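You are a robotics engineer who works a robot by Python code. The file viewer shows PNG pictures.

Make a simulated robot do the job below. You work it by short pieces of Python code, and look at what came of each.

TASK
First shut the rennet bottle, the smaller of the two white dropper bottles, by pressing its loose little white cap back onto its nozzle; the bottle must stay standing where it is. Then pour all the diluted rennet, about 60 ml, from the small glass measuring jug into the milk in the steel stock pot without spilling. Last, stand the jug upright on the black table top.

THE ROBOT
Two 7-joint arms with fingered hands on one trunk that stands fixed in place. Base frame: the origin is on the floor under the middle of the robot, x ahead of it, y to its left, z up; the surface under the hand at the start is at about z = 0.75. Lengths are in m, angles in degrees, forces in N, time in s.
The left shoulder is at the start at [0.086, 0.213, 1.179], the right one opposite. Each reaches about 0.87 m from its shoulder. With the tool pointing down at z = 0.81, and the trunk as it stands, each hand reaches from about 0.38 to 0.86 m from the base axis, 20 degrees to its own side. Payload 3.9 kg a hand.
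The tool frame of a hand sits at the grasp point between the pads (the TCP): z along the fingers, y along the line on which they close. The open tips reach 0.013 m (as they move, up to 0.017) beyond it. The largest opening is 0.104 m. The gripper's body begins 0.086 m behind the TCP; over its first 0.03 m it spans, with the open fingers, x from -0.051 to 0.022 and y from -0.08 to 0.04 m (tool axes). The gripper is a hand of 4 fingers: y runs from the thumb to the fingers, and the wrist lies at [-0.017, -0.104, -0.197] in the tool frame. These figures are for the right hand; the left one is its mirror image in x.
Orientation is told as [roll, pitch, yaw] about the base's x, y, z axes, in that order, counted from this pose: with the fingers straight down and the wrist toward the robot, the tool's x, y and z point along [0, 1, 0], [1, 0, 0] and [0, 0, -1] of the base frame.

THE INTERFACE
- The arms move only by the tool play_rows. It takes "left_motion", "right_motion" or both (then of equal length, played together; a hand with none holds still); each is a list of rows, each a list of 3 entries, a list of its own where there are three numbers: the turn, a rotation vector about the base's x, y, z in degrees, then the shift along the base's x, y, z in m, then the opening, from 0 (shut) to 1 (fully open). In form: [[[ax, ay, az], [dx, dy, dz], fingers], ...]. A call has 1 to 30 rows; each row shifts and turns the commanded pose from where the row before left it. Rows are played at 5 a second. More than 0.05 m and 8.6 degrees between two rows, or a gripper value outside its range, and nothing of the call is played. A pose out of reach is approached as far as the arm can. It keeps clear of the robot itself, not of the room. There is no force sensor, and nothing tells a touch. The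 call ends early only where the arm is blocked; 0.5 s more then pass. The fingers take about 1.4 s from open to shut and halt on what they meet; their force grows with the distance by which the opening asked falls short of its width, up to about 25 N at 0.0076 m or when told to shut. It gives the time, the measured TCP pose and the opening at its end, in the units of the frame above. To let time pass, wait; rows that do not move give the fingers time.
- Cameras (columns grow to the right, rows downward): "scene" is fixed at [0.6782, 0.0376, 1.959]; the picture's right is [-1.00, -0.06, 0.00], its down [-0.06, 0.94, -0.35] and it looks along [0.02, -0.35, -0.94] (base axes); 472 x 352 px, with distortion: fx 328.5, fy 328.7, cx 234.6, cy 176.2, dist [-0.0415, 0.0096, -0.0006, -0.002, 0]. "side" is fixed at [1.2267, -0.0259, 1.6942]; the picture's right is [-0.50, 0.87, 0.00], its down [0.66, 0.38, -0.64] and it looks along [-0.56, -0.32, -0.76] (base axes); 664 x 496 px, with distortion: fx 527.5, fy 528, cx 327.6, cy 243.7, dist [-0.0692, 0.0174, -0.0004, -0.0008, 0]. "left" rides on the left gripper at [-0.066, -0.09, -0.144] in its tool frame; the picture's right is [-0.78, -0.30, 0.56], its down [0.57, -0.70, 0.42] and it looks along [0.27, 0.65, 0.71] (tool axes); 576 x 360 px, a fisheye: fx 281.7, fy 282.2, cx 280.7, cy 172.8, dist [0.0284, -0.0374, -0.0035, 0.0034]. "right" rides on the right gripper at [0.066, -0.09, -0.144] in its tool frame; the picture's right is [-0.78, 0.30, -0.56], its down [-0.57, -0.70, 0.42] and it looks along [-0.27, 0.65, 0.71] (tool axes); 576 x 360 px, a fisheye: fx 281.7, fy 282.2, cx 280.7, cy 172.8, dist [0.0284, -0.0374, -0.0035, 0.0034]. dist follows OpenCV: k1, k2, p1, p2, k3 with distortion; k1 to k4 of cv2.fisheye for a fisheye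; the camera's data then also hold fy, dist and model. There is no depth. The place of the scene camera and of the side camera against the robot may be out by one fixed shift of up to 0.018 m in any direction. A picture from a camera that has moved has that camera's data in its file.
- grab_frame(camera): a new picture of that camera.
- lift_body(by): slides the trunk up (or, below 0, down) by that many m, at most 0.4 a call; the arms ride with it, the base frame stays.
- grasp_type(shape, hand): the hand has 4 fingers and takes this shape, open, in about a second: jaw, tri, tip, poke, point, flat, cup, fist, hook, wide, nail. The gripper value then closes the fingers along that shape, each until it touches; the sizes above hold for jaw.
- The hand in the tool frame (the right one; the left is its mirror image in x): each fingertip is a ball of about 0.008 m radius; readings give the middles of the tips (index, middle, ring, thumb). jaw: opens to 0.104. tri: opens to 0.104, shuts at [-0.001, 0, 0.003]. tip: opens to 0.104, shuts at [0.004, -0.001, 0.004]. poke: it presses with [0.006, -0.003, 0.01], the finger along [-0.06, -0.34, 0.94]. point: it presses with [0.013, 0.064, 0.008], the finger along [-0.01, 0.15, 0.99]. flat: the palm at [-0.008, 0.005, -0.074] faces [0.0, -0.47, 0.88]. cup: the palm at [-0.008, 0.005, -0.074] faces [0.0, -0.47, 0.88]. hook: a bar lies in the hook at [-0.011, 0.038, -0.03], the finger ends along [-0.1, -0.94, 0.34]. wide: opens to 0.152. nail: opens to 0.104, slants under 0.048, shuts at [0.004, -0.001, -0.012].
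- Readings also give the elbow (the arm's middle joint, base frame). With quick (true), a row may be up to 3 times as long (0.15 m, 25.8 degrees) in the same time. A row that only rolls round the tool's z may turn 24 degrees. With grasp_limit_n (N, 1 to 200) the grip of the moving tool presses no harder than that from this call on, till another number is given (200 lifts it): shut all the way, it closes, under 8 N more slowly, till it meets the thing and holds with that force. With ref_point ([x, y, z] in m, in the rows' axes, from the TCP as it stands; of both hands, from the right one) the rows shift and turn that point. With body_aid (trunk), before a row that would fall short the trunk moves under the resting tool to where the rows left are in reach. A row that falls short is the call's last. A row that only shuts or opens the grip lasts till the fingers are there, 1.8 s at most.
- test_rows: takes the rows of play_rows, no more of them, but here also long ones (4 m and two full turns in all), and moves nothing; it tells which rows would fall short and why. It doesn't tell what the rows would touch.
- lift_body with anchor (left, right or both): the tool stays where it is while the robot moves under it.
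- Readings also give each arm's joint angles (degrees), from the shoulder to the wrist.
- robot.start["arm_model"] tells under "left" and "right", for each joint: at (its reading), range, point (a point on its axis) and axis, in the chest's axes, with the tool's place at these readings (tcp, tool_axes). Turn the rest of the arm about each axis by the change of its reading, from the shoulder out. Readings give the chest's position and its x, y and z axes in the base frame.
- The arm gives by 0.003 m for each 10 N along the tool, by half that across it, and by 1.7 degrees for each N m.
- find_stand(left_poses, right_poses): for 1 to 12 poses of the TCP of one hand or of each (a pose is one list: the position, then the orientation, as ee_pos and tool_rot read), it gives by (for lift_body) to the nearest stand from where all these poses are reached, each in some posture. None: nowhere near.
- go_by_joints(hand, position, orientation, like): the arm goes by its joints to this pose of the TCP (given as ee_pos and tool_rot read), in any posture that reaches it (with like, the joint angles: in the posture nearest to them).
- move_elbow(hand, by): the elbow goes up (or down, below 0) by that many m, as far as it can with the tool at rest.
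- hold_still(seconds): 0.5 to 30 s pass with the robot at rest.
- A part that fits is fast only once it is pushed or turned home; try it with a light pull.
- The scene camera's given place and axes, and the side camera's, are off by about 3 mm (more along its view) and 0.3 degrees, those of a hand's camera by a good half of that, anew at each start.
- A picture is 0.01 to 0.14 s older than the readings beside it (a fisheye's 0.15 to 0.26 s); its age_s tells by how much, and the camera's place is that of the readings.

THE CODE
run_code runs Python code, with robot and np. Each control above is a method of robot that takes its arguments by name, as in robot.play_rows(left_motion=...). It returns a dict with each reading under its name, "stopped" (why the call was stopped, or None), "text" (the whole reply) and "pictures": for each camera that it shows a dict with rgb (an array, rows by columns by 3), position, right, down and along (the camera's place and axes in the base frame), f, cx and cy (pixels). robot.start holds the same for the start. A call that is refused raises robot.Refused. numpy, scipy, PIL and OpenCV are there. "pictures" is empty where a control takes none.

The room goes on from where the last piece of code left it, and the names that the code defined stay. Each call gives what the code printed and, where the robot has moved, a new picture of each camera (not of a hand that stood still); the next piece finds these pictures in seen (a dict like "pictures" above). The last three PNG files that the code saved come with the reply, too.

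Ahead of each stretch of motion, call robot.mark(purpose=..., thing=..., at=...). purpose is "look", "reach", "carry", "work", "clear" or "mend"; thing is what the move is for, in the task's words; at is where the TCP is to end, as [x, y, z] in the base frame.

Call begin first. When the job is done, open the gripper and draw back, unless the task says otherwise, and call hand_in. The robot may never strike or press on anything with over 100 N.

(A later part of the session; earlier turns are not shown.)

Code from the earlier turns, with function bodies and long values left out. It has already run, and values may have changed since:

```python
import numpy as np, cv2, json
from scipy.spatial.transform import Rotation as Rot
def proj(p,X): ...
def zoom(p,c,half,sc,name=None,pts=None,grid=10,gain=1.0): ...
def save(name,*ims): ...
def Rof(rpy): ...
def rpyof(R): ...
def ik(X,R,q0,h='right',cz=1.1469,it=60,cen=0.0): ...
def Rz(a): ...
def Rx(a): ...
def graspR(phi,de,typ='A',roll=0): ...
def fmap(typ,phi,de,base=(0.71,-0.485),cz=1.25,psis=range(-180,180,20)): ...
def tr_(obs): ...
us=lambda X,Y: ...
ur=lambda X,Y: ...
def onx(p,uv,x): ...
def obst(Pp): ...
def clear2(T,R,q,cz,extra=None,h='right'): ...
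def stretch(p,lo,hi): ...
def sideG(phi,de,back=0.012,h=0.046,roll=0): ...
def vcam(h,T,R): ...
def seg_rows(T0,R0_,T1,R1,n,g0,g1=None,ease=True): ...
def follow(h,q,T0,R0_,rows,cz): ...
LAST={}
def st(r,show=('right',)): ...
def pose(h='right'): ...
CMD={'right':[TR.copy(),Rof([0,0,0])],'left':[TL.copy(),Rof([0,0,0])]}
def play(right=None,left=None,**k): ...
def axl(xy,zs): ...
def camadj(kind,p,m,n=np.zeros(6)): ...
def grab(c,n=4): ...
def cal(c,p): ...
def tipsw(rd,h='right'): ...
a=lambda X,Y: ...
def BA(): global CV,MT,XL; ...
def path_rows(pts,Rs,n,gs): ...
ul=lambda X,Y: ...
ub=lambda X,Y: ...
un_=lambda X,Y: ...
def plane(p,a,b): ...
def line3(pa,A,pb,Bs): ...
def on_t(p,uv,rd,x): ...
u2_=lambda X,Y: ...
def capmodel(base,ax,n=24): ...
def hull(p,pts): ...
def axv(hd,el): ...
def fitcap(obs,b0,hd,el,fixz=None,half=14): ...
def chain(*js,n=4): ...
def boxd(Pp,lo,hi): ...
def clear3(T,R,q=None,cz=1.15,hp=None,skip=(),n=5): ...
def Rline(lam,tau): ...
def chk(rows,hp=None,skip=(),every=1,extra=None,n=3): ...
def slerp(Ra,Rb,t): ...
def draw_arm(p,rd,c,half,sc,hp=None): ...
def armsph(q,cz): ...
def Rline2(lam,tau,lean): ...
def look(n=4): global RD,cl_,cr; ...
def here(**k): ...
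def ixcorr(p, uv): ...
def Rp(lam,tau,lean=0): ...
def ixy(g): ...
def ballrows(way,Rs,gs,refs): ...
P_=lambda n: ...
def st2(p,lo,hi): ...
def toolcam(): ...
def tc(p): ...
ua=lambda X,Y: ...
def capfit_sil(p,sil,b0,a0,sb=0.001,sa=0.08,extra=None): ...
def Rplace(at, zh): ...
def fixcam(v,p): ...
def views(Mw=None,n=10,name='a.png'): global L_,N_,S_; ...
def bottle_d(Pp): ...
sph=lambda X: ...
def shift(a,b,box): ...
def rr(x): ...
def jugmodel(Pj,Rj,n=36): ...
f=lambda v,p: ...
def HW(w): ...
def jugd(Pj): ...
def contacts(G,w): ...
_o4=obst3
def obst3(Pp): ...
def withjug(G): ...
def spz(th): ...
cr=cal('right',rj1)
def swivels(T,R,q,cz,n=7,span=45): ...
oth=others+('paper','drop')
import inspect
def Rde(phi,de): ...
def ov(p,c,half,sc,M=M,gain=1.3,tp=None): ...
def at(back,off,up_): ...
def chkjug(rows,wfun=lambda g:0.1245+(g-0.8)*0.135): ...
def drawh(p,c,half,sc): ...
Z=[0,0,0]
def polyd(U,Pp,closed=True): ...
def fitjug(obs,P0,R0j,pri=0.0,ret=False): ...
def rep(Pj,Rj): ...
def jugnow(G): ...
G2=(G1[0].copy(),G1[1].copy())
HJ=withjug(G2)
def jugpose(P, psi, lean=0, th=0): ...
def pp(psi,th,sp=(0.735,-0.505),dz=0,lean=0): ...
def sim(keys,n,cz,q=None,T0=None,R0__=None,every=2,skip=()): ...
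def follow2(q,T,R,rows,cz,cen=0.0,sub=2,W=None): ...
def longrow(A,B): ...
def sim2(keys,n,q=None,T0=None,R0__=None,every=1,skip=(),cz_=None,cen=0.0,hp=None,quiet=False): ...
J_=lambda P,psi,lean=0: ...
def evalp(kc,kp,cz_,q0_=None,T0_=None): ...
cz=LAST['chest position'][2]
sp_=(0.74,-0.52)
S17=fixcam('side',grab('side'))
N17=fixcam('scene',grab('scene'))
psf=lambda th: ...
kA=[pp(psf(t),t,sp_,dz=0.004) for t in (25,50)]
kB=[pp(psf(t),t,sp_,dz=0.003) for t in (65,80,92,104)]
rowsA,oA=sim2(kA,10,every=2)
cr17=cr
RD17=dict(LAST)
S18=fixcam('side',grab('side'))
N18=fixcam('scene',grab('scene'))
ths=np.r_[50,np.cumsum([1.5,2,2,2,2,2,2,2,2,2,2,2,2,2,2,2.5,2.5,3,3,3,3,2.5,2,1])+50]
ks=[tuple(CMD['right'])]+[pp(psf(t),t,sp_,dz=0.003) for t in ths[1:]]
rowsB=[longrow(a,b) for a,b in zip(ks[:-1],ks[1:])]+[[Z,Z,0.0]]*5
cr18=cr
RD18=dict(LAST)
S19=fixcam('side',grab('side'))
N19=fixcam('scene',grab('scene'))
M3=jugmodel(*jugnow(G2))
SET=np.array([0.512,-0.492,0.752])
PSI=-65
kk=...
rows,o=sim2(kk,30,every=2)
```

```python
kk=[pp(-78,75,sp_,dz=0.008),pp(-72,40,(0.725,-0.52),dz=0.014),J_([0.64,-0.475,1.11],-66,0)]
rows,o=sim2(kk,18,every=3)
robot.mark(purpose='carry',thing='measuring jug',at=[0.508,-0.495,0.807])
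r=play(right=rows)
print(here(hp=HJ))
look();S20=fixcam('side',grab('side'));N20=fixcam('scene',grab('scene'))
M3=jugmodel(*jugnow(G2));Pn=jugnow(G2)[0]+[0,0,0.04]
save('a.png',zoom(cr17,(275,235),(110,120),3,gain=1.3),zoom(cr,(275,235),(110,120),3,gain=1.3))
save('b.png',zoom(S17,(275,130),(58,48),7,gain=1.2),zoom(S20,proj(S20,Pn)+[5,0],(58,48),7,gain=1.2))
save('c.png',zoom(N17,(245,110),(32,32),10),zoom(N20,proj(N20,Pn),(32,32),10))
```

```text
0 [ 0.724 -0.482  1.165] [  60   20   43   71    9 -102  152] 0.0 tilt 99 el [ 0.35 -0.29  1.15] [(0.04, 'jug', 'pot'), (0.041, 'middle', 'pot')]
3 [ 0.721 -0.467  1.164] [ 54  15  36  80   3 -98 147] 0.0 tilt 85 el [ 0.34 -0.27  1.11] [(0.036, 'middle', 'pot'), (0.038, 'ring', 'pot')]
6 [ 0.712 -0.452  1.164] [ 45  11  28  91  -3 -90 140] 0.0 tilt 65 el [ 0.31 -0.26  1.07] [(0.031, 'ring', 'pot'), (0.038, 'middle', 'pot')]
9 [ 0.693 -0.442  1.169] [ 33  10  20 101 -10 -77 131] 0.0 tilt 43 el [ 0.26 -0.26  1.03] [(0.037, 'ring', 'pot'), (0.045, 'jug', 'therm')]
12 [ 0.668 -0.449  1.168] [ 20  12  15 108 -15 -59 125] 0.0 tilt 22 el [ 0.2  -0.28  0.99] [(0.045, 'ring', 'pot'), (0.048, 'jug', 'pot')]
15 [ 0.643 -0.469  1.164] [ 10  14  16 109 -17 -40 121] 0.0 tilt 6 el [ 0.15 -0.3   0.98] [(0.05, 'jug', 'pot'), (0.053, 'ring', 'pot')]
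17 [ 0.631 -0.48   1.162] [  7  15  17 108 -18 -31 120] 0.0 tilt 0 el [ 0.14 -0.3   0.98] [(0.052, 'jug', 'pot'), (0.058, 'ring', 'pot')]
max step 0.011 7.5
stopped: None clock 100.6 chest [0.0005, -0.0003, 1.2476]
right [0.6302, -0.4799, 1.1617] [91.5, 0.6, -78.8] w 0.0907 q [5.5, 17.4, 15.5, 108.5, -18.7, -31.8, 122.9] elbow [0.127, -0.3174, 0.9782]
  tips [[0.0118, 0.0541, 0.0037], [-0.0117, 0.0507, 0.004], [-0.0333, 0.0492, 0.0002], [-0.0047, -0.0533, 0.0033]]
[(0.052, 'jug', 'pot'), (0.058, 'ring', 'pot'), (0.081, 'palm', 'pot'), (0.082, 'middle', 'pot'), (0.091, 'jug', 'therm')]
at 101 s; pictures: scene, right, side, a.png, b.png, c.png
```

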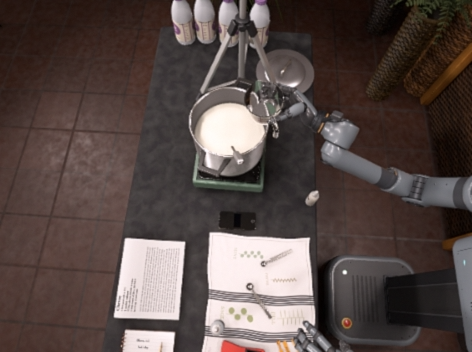

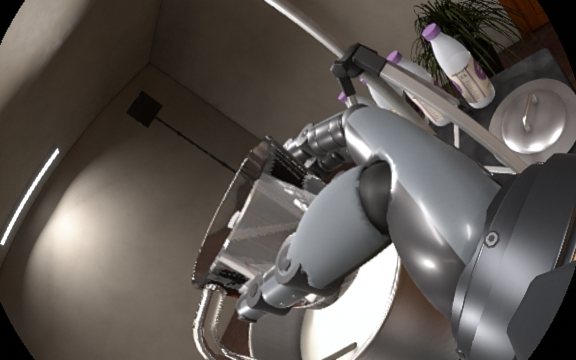

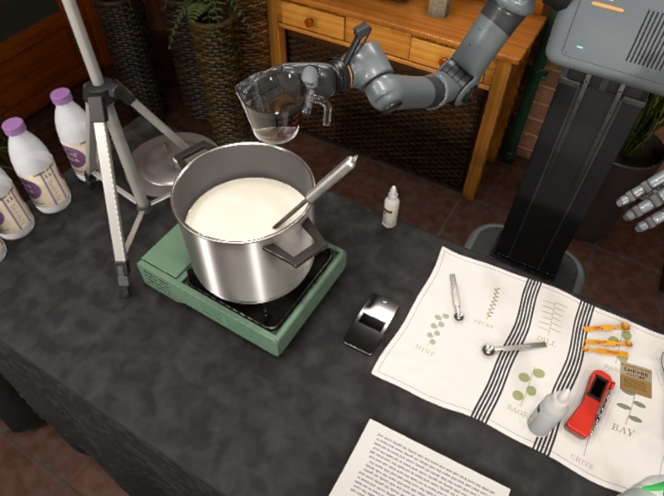

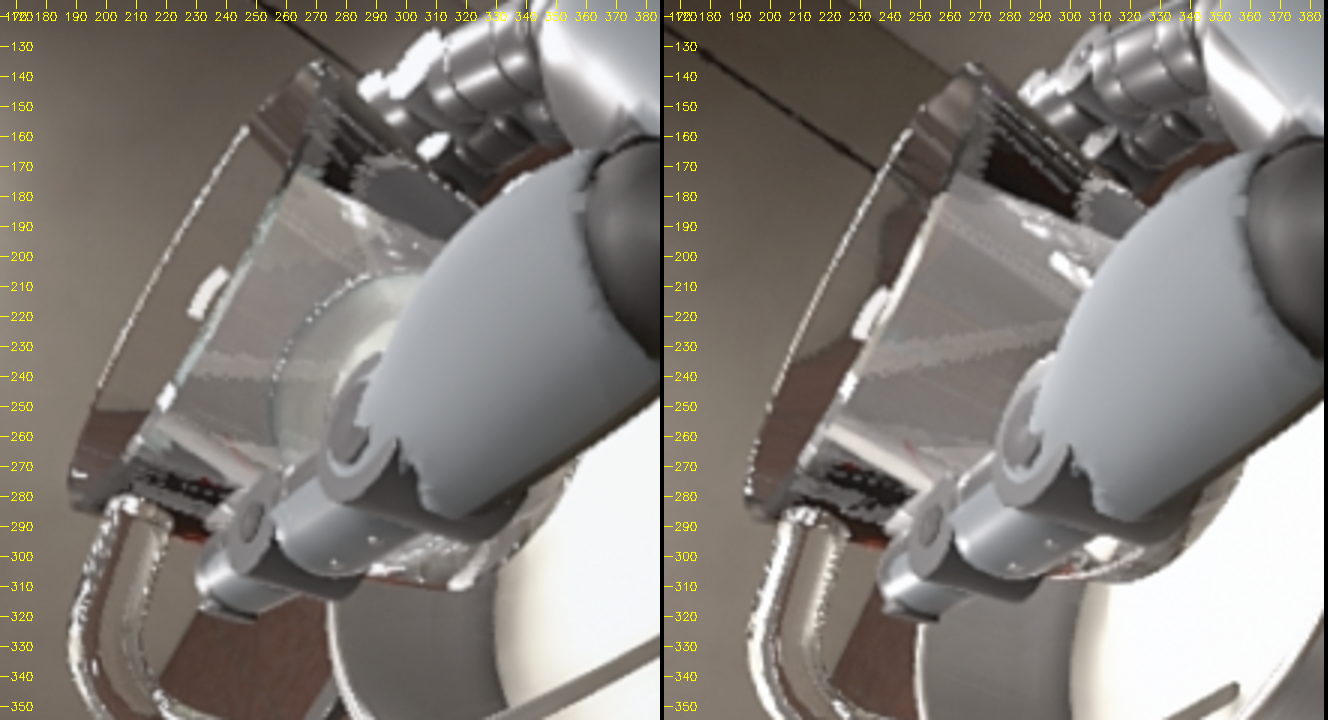

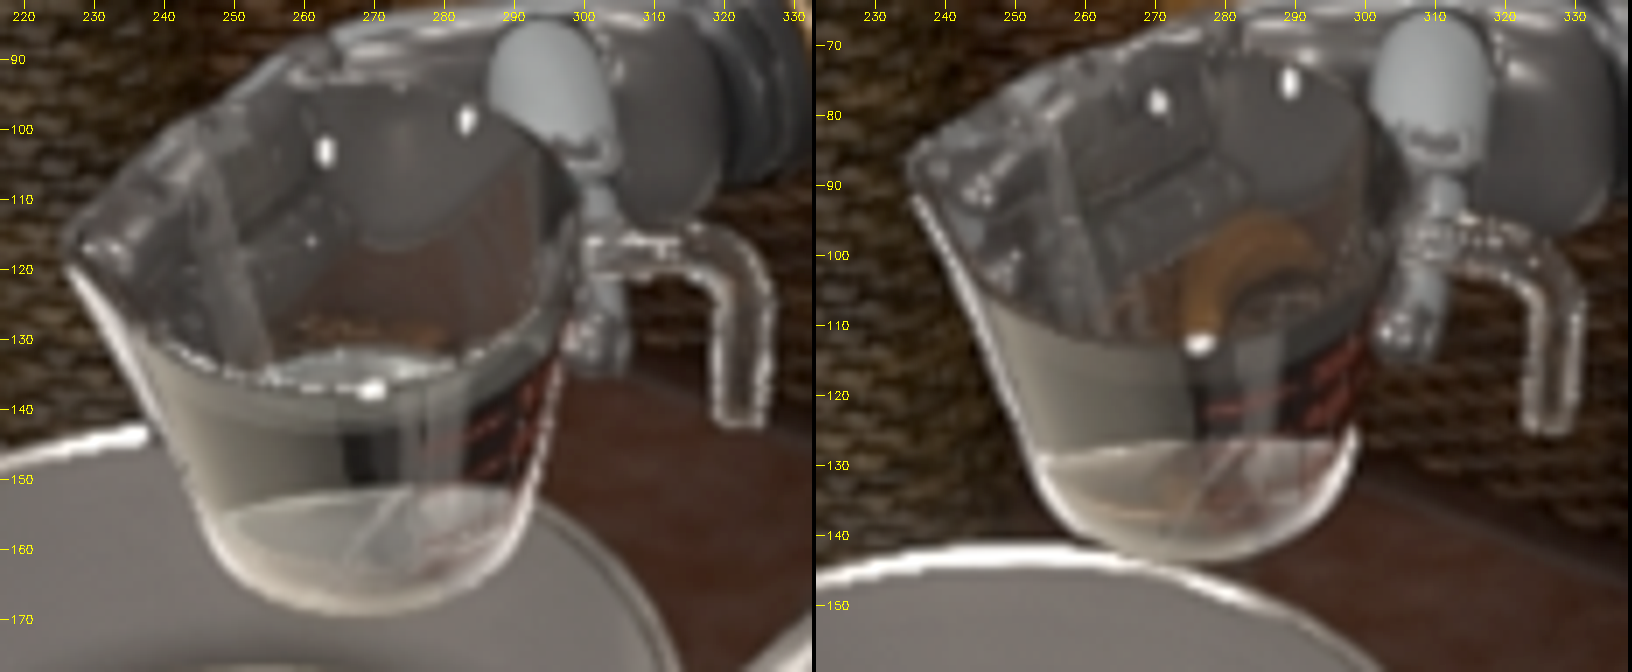

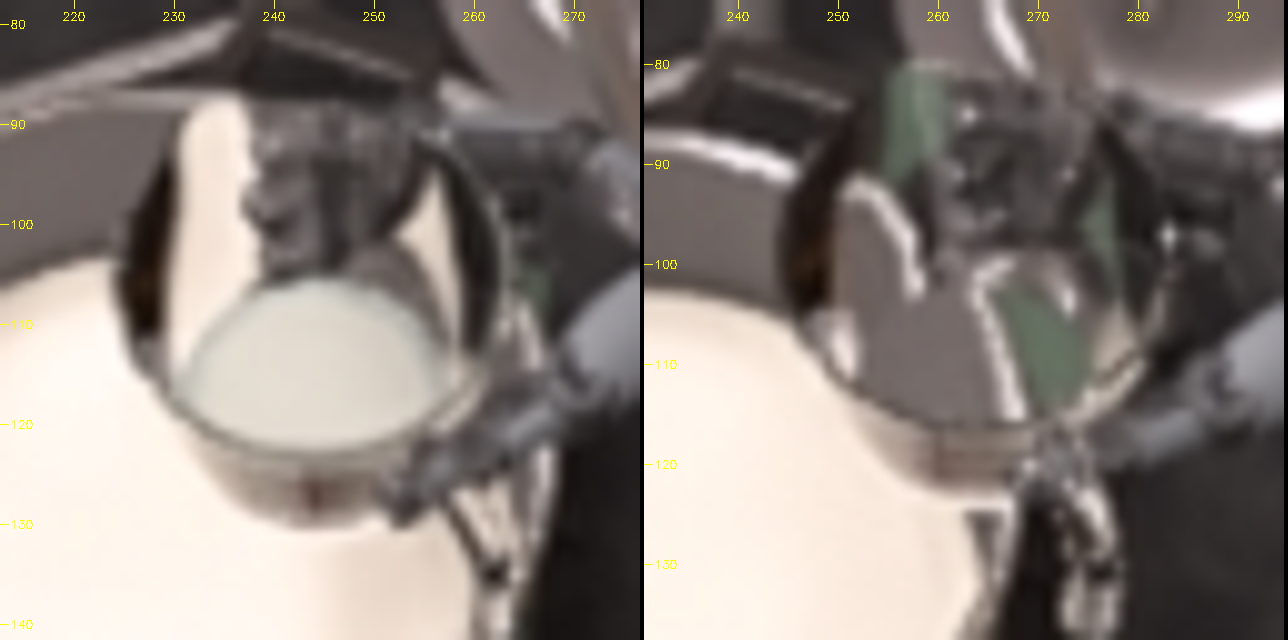

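```python
obs=[(S20,0,[(254,108.7),(265,111.5),(276,112.5),(290,110.5),(300,105),(295,74),(285,71)],1),(S20,3,(235.5,87),0.5),
(S20,1,[(256,137),(265,142),(277,144),(288,141),(296,134)],1),(S20,4,(326,123.5),0.7),(S20,2,[(315,98),(324,102),(327,112)],0.5),
(N20,0,[(244,98),(246,107),(252,113),(260,116),(268,116),(277,112),(282,104),(247,89)],1),(N20,1,[(256,121),(262,123)],0.7),
(cr,0,[(192,276),(197,256),(205,235),(223,195),(235,173),(209,272),(224,243),(240,212),(255,185),(264,162)],0.5),
(cr,1,[(318,308.5),(332,303),(346,288),(356,272)],0.5),(cr,2,[(207,305),(204,325),(208,345)],0.3)]
Pj3,Rj3,e=fitjug(obs,*jugnow(G2));print(e)
G3=rep(Pj3,Rj3);M3=jugmodel(Pj3,Rj3)
save('a.png',ov(cr,(275,235),(110,120),3,M=M3),ov(S20,(280,110),(58,48),6,M=M3),ov(N20,(265,108),(32,32),8,M=M3))
```

```text
0.7204118661985701
[ 0.6338 -0.4794  1.1105] tilt 5.4 dir 49.0 spout hd -68.3
lowest 1.107 axis in tool [ 0.993 -0.068  0.1  ] base in tool [-0.0513  0.0008  0.0023]
i [ 0.0557 -0.0151  0.0591] 0.0577 -15.0 [0.0008]
m [ 0.0513 -0.0116  0.0361] 0.0526 -13.0 [0.0002]
r [ 0.0481 -0.0126  0.0144] 0.0497 -15.0 [0.0015]
t [-0.0506  0.0053  0.05  ] 0.0509 174.0 [-0.0042]
at 101 s; pictures: a.png
```

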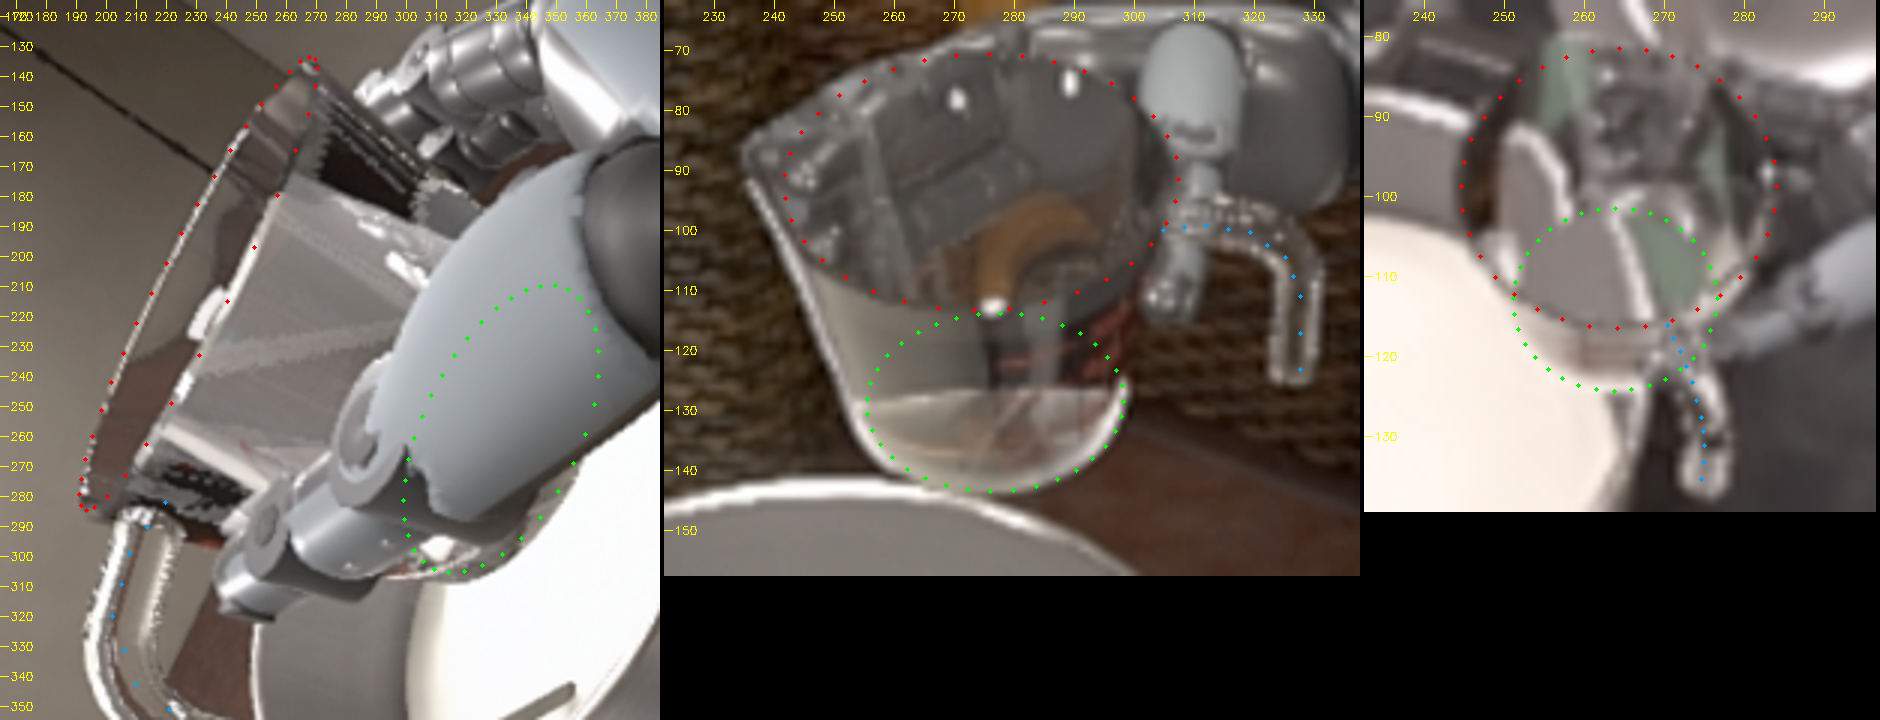

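```python
G2=G3;HJ=withjug(G3)
def Rset(hd,de,roll): return graspR(hd,de,'A')@Rz(roll)
def lowest(T,R,G):
    Rj=R@G[1].T;Pj=T-Rj@G[0];m=jugmodel(Pj-0.002*Rj[:,2],Rj,72)[1];return m[m[:,2].argmin()],Pj,Rj
for de,roll in ((5,0),(5,2),(5,-2),(4,-2),(6,-3)):
    R=Rset(12,de,roll);T=np.array([0.512,-0.494,0.81]);lo,Pj,Rj=lowest(T,R,G3);T=T+[0,0,0.752-lo[2]];lo,Pj,Rj=lowest(T,R,G3)
    # rock flat about the low edge: where does the grip line go
    ax=np.cross(Rj[:,2],[0,0,1]);Rf=Rot.from_rotvec(ax/np.linalg.norm(ax)*np.arcsin(np.linalg.norm(ax))).as_matrix()
    gp=T+R@[-0.006,0,0.002];mv=lo+Rf@(gp-lo)-gp
    print(de,roll,'axis in heading frame',(Rz(12).T@Rj[:,2]).round(3),'T',T.round(4),'move',mv.round(4),clear3(T+mv,R,None,cz,HW(0.118),(),4))
```

```text
5 0 axis in heading frame [0.186 0.068 0.98 ] T [ 0.512  -0.494   0.8108] move [-0.0083 -0.0052 -0.0076] [(0.008, 'palm', 'table'), (0.008, 'ring', 'table'), (0.031, 'middle', 'table'), (0.042, 'thumb', 'table')]
5 2 axis in heading frame [0.187 0.033 0.982] T [ 0.512  -0.494   0.8104] move [-0.0086 -0.0035 -0.0073] [(0.006, 'ring', 'table'), (0.007, 'palm', 'table'), (0.029, 'middle', 'table'), (0.045, 'thumb', 'table')]
5 -2 axis in heading frame [0.186 0.103 0.977] T [ 0.512  -0.494   0.8112] move [-0.008  -0.0069 -0.0081] [(0.009, 'palm', 'table'), (0.01, 'ring', 'table'), (0.034, 'middle', 'table'), (0.04, 'thumb', 'table')]
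4 -2 axis in heading frame [0.169 0.103 0.98 ] T [ 0.512  -0.494   0.8107] move [-0.0071 -0.0067 -0.0076] [(0.007, 'palm', 'table'), (0.009, 'ring', 'table'), (0.034, 'middle', 'table'), (0.04, 'thumb', 'table')]
6 -3 axis in heading frame [0.203 0.12  0.972] T [ 0.512 -0.494  0.812] move [-0.0087 -0.008  -0.0088] [(0.011, 'palm', 'table'), (0.012, 'ring', 'table'), (0.035, 'middle', 'table'), (0.039, 'thumb', 'table')]
at 101 s; pictures: none, as the robot has not moved
```

```python
RS=Rset(12,5,2);TS=np.array([0.514,-0.492,0.8108])
kk=[(np.array([0.535,-0.486,1.135]),Rset(11.5,0,1)),(np.array([0.503,-0.49,1.02]),Rset(12,3,1.5)),(np.array([0.508,-0.492,0.89]),RS),(TS+[0,0,0.012],RS)]
rows,o=sim2(kk,16,every=2)
rows+=[[Z,[0,0,-0.006],0.0],[Z,[0,0,-0.004],0.0],[Z,[0,0,-0.002],0.0]]
print(robot.test_rows(right_motion=rows)['text'][:100])
print([clear3(T,R,q,cz,HJ,oth,1)[0] for T,R,q,e,pts in o[-5:]])
robot.mark(purpose='carry',thing='measuring jug',at=[0.505,-0.495,0.803])
cr20=cr;RD20=dict(LAST)
r=play(right=rows)
print(here(hp=HJ))
look();S21=fixcam('side',grab('side'));N21=fixcam('scene',grab('scene'))
M3=jugmodel(*jugnow(G3));Pn=jugnow(G3)[0]+[0,0,0.04]
save('a.png',zoom(cr20,(275,235),(110,120),3,gain=1.3),ov(cr,(275,235),(110,120),3,M=M3))
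save('b.png',ov(S21,proj(S21,Pn),(50,45),6,M=M3),ov(N21,proj(N21,Pn),(35,35),8,M=M3),ov(cl_,proj(cl_,Pn),(40,40),7,M=M3))
```

```text
0 [ 0.614 -0.481  1.161] [  3  17  16 111 -18 -32 123] 0.0 tilt 5 el [ 0.11 -0.32  0.98] [(0.048, 'jug', 'pot'), (0.059, 'ring', 'pot')]
2 [ 0.568 -0.484  1.152] [ -6  17  17 119 -15 -32 123] 0.0 tilt 5 el [ 0.07 -0.32  0.97] [(0.041, 'jug', 'pot'), (0.067, 'ring', 'pot')]
4 [ 0.531 -0.486  1.13 ] [-14  16  18 123 -13 -29 122] 0.0 tilt 6 el [ 0.02 -0.31  0.97] [(0.05, 'jug', 'pot'), (0.084, 'ring', 'pot')]
6 [ 0.509 -0.489  1.069] [-20  11  17 120 -15 -19 121] 0.0 tilt 8 el [-0.01 -0.28  0.97] [(0.057, 'jug', 'pot'), (0.094, 'middle', 'pot')]
8 [ 0.503 -0.49   0.997] [-20   5  18 111 -18  -9 118] 0.0 tilt 9 el [-0.01 -0.25  0.97] [(0.049, 'jug', 'pot'), (0.1, 'index', 'pot')]
10 [ 0.506 -0.492  0.933] [-17   0  20 101 -19  -1 115] 0.0 tilt 10 el [ 0.01 -0.23  0.96] [(0.047, 'jug', 'pot'), (0.077, 'jug', 'stove')]
12 [ 0.509 -0.492  0.877] [-13  -2  24  90 -19   8 111] 0.0 tilt 10 el [ 0.03 -0.22  0.96] [(0.043, 'jug', 'pot'), (0.054, 'jug', 'stove')]
14 [ 0.513 -0.492  0.836] [ -9  -3  27  80 -18  14 107] 0.0 tilt 10 el [ 0.05 -0.22  0.96] [(0.026, 'jug', 'table'), (0.036, 'jug', 'stove')]
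15 [ 0.514 -0.492  0.823] [ -8  -3  28  77 -17  16 106] 0.0 tilt 10 el [ 0.06 -0.22  0.96] [(0.012, 'jug', 'table'), (0.025, 'ring', 'table')]
max step 0.038 0.9
every row is in reach
right fingertips at the last pose, as now bent (base frame): [[0.529, -0.544, 
[(0.075, 'w6', 'rennet'), (0.067, 'w6', 'rennet'), (0.061, 'w6', 'rennet'), (0.058, 'w6', 'rennet'), (0.057, 'w6', 'rennet')]
stopped: None clock 105.4 chest [-0.0, -0.0001, 1.2476]
right [0.5127, -0.493, 0.8112] [85.2, 1.9, -78.0] w 0.0905 q [-7.7, -1.9, 26.1, 75.3, -11.8, 17.6, 101.3] elbow [0.0537, -0.2271, 0.9575]
  tips [[0.0118, 0.0541, 0.0037], [-0.0117, 0.0507, 0.004], [-0.0342, 0.0475, -0.0002], [-0.0035, -0.0531, 0.0036]]
[(0.001, 'jug', 'table'), (0.014, 'ring', 'table'), (0.015, 'palm', 'table'), (0.032, 'jug', 'stove'), (0.037, 'jug', 'knob')]
at 105 s; pictures: scene, right, side, a.png, b.png
```

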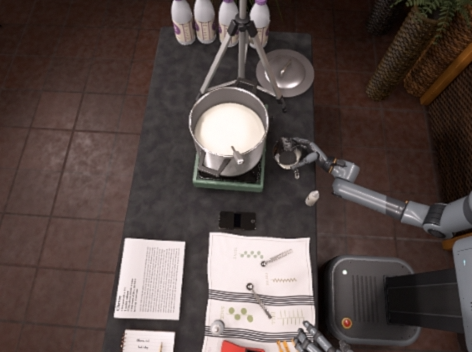

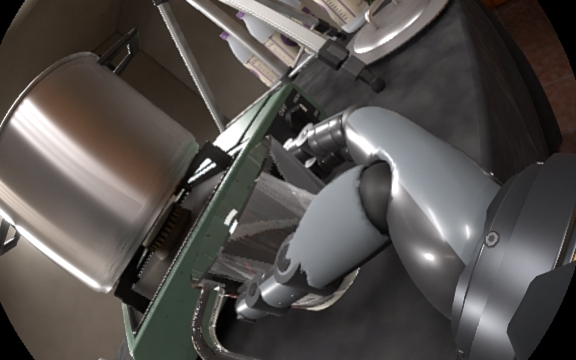

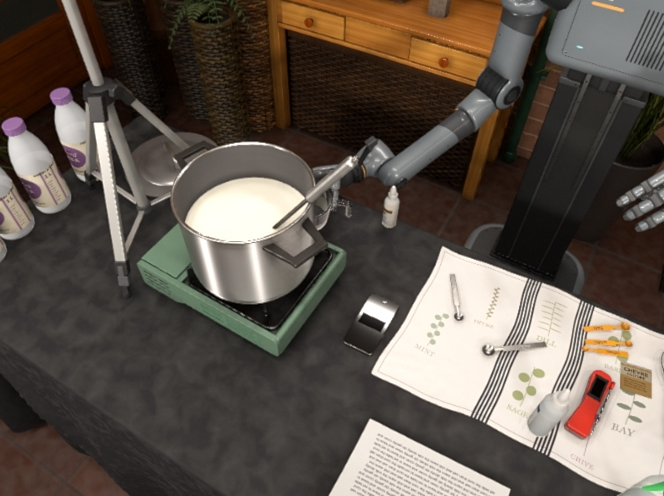

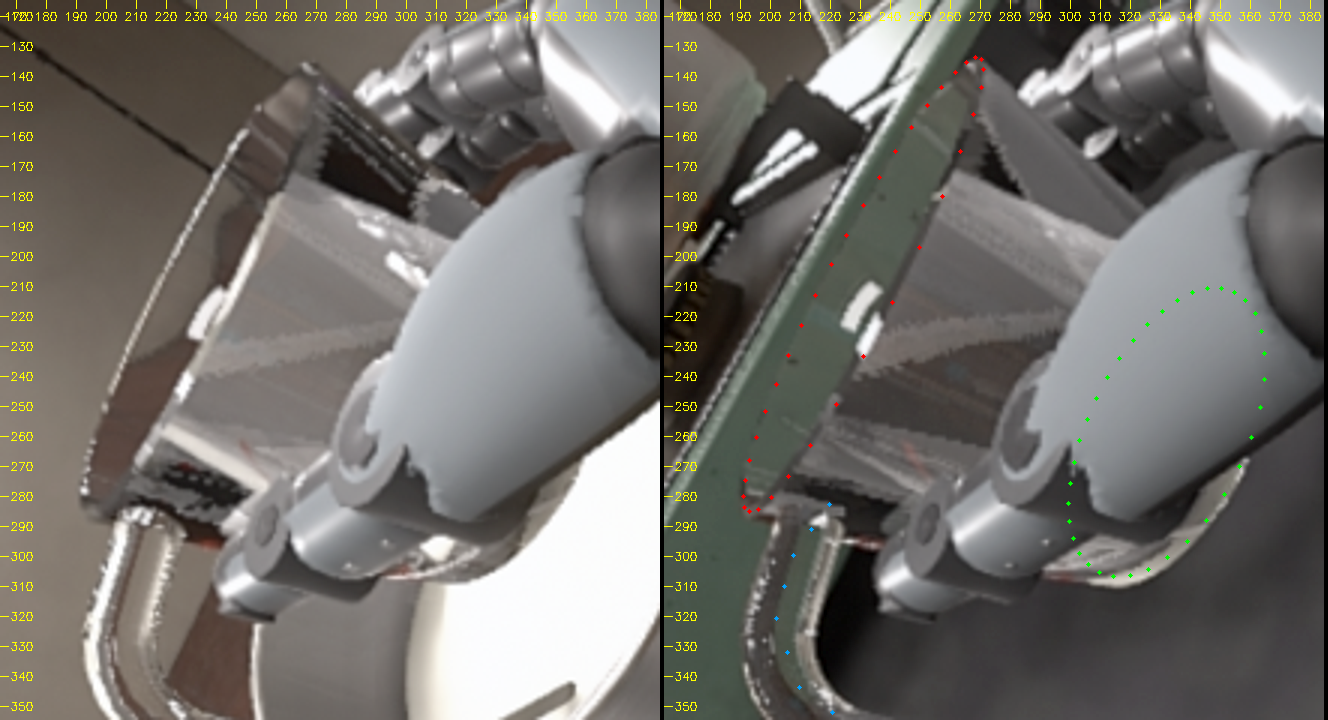

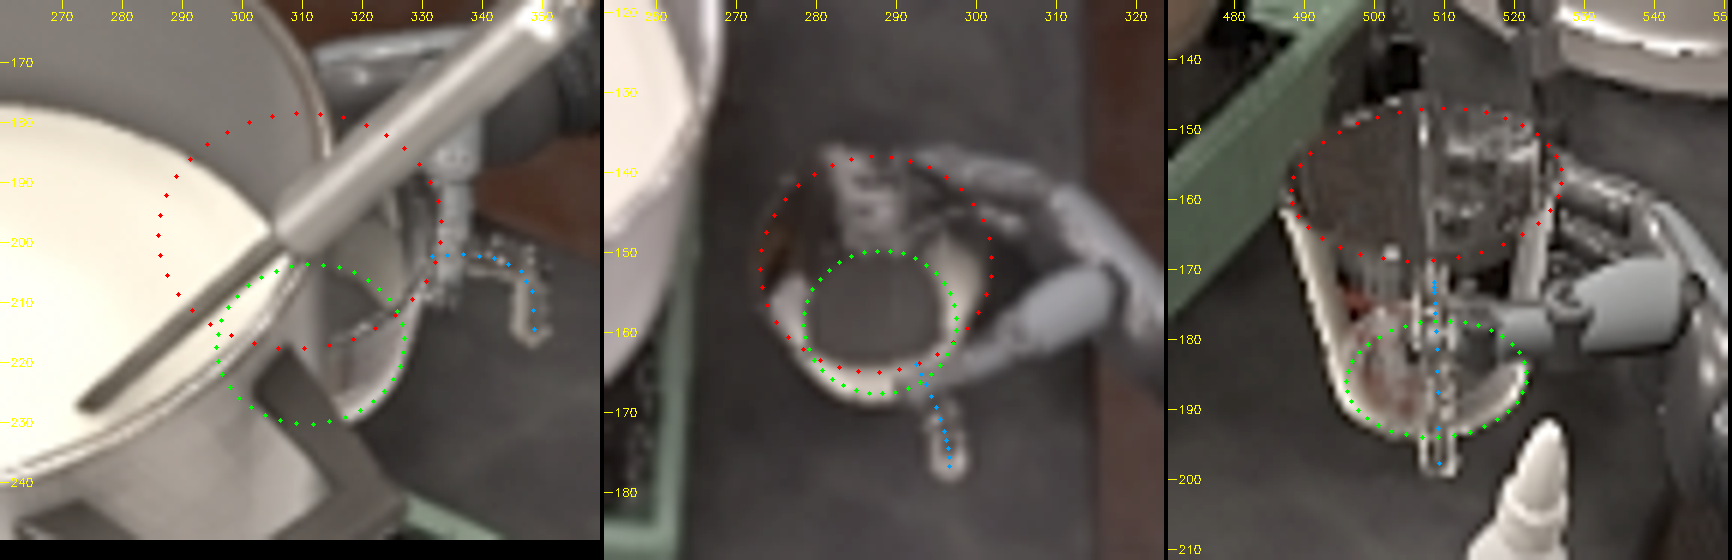

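```python
mv=np.array([-0.0086,-0.0035,-0.0078])
rows=[[Z,[0,0,-0.0012],0.0]]+[[Z,((mv-[0,0,-0.0012])*f).tolist(),0.0] for f in (0.25,0.3,0.27,0.18)]
cr21=cr;RD21=dict(LAST)
r=play(right=rows,grasp_limit_n=10)
print(here(hp=HW(0.092)))
look();S22=fixcam('side',grab('side'));N22=fixcam('scene',grab('scene'))
lo,Pj,Rj=lowest(np.array(RD21['right_ee_pos']),Rof(RD21['right_tool_rot']),G3)
ax=np.cross(Rj[:,2],[0,0,1]);Rf=Rot.from_rotvec(ax/np.linalg.norm(ax)*np.arcsin(np.linalg.norm(ax))).as_matrix()
PF=lo+Rf@(Pj-lo);PF[2]=0.752;RF=Rf@Rj;print(PF)
M4=jugmodel(PF,RF);Pn=PF+[0,0,0.04]
save('a.png',zoom(cr21,(275,235),(110,120),3,gain=1.5),ov(cr,(275,235),(110,120),3,M=M4,gain=1.5))
save('b.png',ov(S22,proj(S22,Pn),(50,45),6,M=M4),ov(N22,proj(N22,Pn),(35,35),8,M=M4),ov(cl_,proj(cl_,Pn),(40,40),7,M=M4))
```

```text
stopped: None clock 106.7 chest [0.0008, 0.0002, 1.2476]
right [0.5025, -0.4955, 0.8045] [85.4, 1.9, -78.1] w 0.0928 q [-8.5, -1.2, 26.0, 73.9, -11.0, 19.3, 101.6] elbow [0.0505, -0.2317, 0.9597]
  tips [[0.0112, 0.0549, 0.0042], [-0.0117, 0.0507, 0.004], [-0.0342, 0.0475, -0.0002], [-0.0035, -0.054, 0.003]]
[(0.007, 'ring', 'table'), (0.008, 'palm', 'table'), (0.031, 'middle', 'table'), (0.045, 'thumb', 'table'), (0.049, 'wrist', 'table')]
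[ 0.50996795 -0.49274152  0.752     ]
at 107 s; pictures: scene, right, side, a.png, b.png
```

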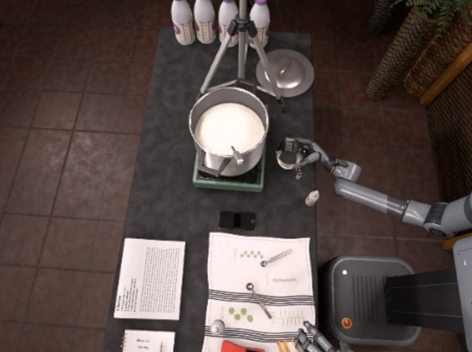

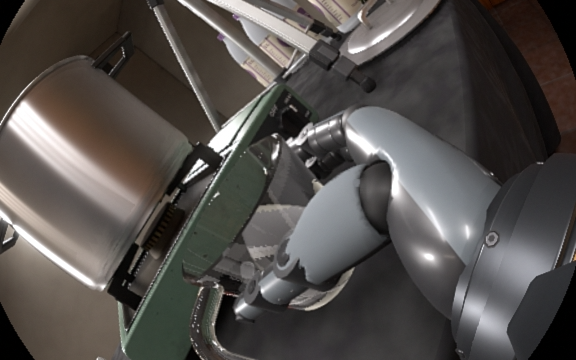

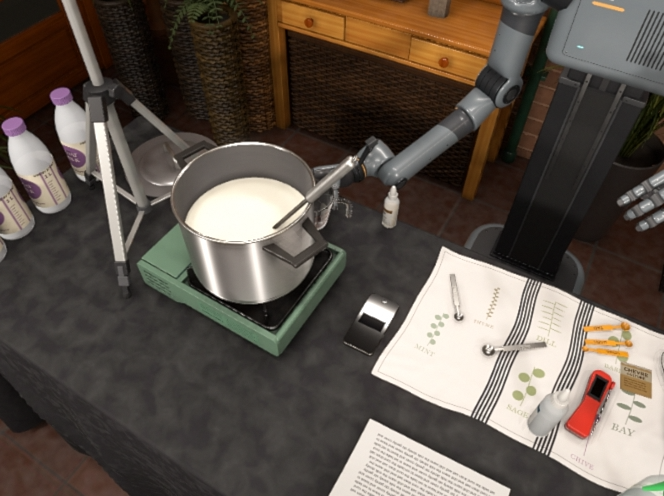

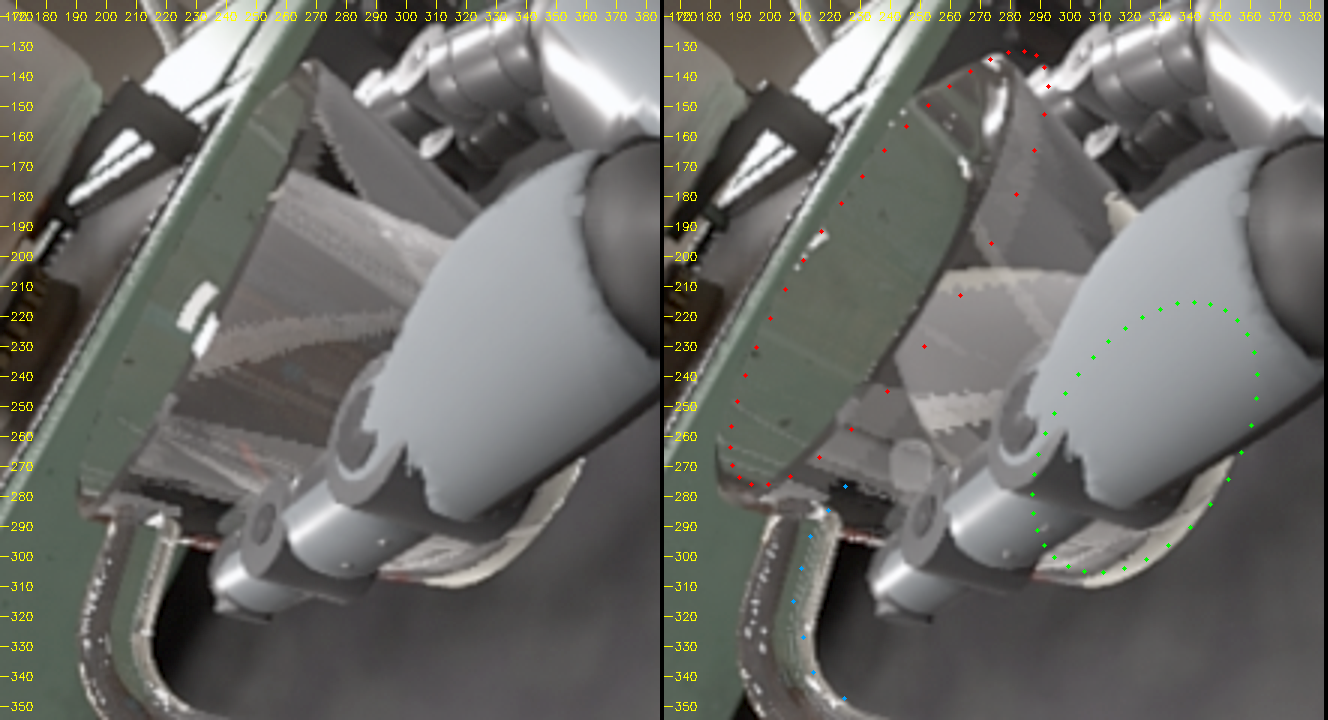

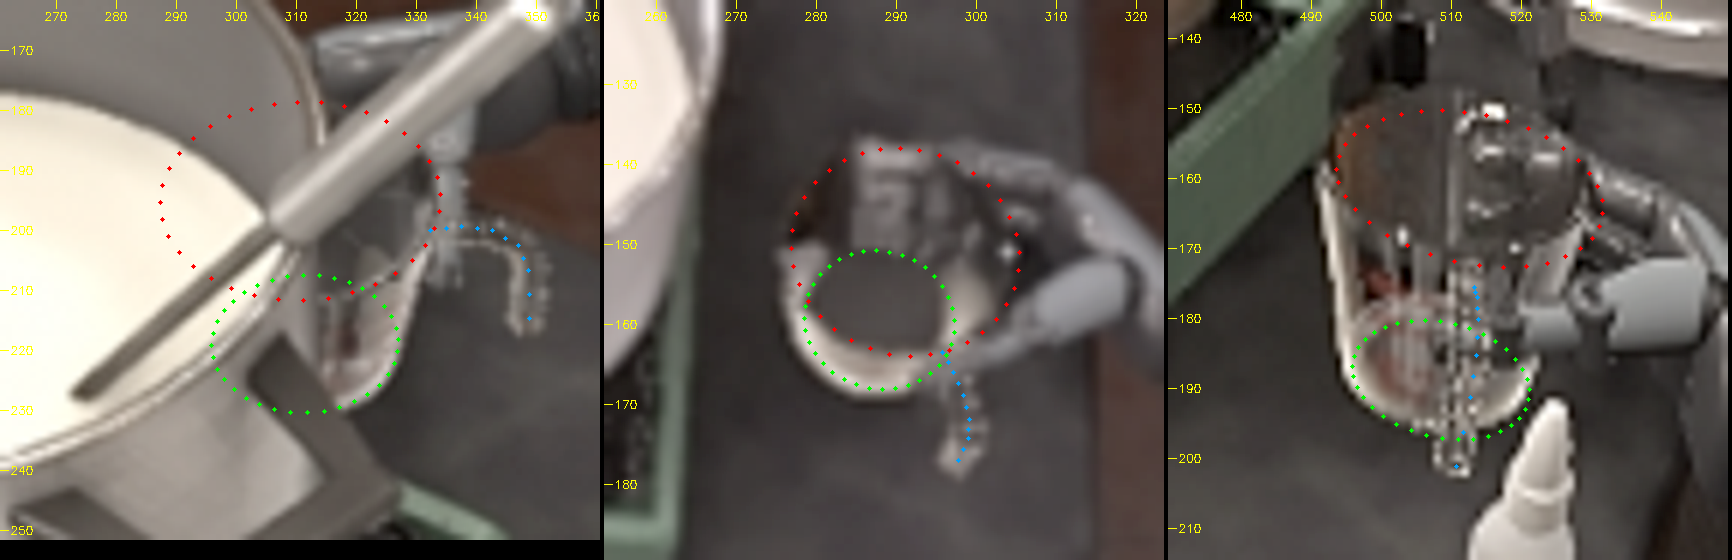

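```python
robot.mark(purpose='clear',thing='measuring jug',at=[0.44,-0.515,0.93])
r=play(right=[[Z,Z,0.58],[Z,Z,0.65],[Z,Z,0.73]])
look();S23=fixcam('side',grab('side'));N23=fixcam('scene',grab('scene'))
tp=tipsw(LAST);print(tp.round(4))
save('a.png',ov(cr,(275,235),(110,120),4,M=M4,gain=1.5))
save('b.png',ov(S23,proj(S23,Pn),(50,45),6,M=M4,tp=tp),ov(N23,proj(N23,Pn),(35,35),8,M=M4,tp=tp),ov(cl_,proj(cl_,Pn),(40,40),7,M=M4,tp=tp))
fs=Rz(12)[:,0]
Ts=CMD['right'][0]
kk=[(Ts-0.025*fs+[0,0,0.001],RS),(Ts-0.055*fs+[0,0,0.015],RS),(Ts-0.075*fs+[0,0,0.13],Rset(12,12,0))]
rows=path_rows([Ts]+[k[0] for k in kk],[RS]+[k[1] for k in kk],10,[0.73]*4)
o=follow2(np.array(LAST['right_joint angles']),*CMD['right'],rows,cz)
for T,R,q,e,pts in o:
    Gx=(RF.T@(T-PF),RF.T@R)
    print(T.round(3),q.round().astype(int),contacts(Gx,LAST['right_width']).replace('deg',''),clear3(T,R,q,cz,HW(0.113),(),2))
print(robot.test_rows(right_motion=rows)['text'][:100])
```

```text
stopped: None clock 109.6 chest [-0.0003, -0.0, 1.248]
right [0.5054, -0.4959, 0.8037] [85.2, 2.0, -78.0] w 0.108 q [-8.4, -1.3, 26.1, 74.0, -11.1, 19.1, 101.4] elbow [0.0545, -0.23, 0.9586]
  tips [[0.0123, 0.059, 0.0036], [-0.0117, 0.0635, 0.0025], [-0.034, 0.064, -0.001], [-0.0001, -0.0634, -0.0008]]
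[[ 0.5223 -0.553   0.8136]
 [ 0.52   -0.5573  0.7896]
 [ 0.5147 -0.5581  0.7677]
 [ 0.4914 -0.4341  0.8059]]
[ 0.495 -0.498  0.803] [-10  -1  26  75 -11  19 102] index:7mm@11,14 h61 | middle:12mm@12,11 h38 | ring:17mm@12,16 h14 | thumb:4mm@10,22 h54 handle 9 | palm:34mm@0,78 h63 [(0.006, 'ring', 'table'), (0.007, 'palm', 'table')]
[ 0.481 -0.501  0.804] [-12  -1  25  76 -11  20 103] index:11mm@12,22 h62 | middle:16mm@12,23 h39 | ring:22mm@12,28 h15 | thumb:10mm@12,25 h54 handle 14 | palm:48mm@0,79 h64 [(0.006, 'ring', 'table'), (0.01, 'palm', 'table')]
[ 0.462 -0.505  0.81 ] [-15  -1  24  79 -11  20 105] index:19mm@12,36 h68 | middle:24mm@12,36 h45 | ring:32mm@12,40 h21 | thumb:19mm@12,39 h60 handle 26 | palm:66mm@0,81 h70 [(0.012, 'ring', 'table'), (0.024, 'palm', 'table')]
[ 0.449 -0.507  0.822] [-18   0  24  83 -12  18 107] index:25mm@12,43 h79 | middle:30mm@12,43 h56 | ring:38mm@12,46 h33 | thumb:25mm@12,45 h72 handle 34 | palm:76mm@0,82 h82 [(0.024, 'ring', 'table'), (0.041, 'palm', 'table')]
[ 0.443 -0.509  0.837] [-21   0  23  87 -13  16 109] index:30mm@12,46 h95 | middle:31mm@12,46 h72 | ring:40mm@12,49 h48 | thumb:27mm@12,48 h87 handle 41 | palm:83mm@0,82 h98 [(0.04, 'ring', 'table'), (0.058, 'palm', 'table')]
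[ 0.438 -0.51   0.856] [-24   0  22  93 -14  12 110] index:42mm@12,48 h114 | middle:34mm@12,48 h91 | ring:41mm@12,51 h68 | thumb:37mm@12,50 h106 handle 52 | palm:90mm@5,83 h101 [(0.06, 'ring', 'table'), (0.078, 'palm', 'table')]
[ 0.435 -0.51   0.878] [-26   2  21  98 -15   8 112] index:59mm@12,49 h136 | middle:45mm@12,50 h113 | ring:42mm@12,53 h90 | thumb:52mm@12,52 h127 handle 66 | palm:97mm@10,83 h107 [(0.082, 'ring', 'table'), (0.101, 'palm', 'table')]
[ 0.433 -0.511  0.9  ] [-29   3  20 103 -16   4 114] index:79mm@12,50 h158 | middle:61mm@12,50 h136 | ring:51mm@12,53 h113 | thumb:70mm@12,52 h148 handle 82 | palm:106mm@10,83 h132 [(0.105, 'ring', 'table'), (0.113, 'thumb', 'rennet')]
[ 0.432 -0.511  0.919] [-31   5  19 107 -16  -1 115] index:96mm@12,50 h178 | middle:78mm@12,51 h155 | ring:64mm@12,54 h133 | thumb:86mm@12,53 h167 handle 97 | palm:117mm@10,83 h153 [(0.119, 'thumb', 'rennet'), (0.125, 'ring', 'table')]
[ 0.432 -0.511  0.933] [-32   7  18 110 -16  -4 116] index:109mm@12,50 h192 | middle:90mm@12,51 h169 | ring:75mm@12,54 h147 | thumb:98mm@12,53 h181 handle 108 | palm:126mm@10,83 h169 [(0.124, 'thumb', 'rennet'), (0.139, 'ring', 'table')]
every row is in reach
right fingertips at the last pose, as now bent (base frame): [[0.448, -0.568,
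at 110 s; pictures: scene, right, side, a.png, b.png
```

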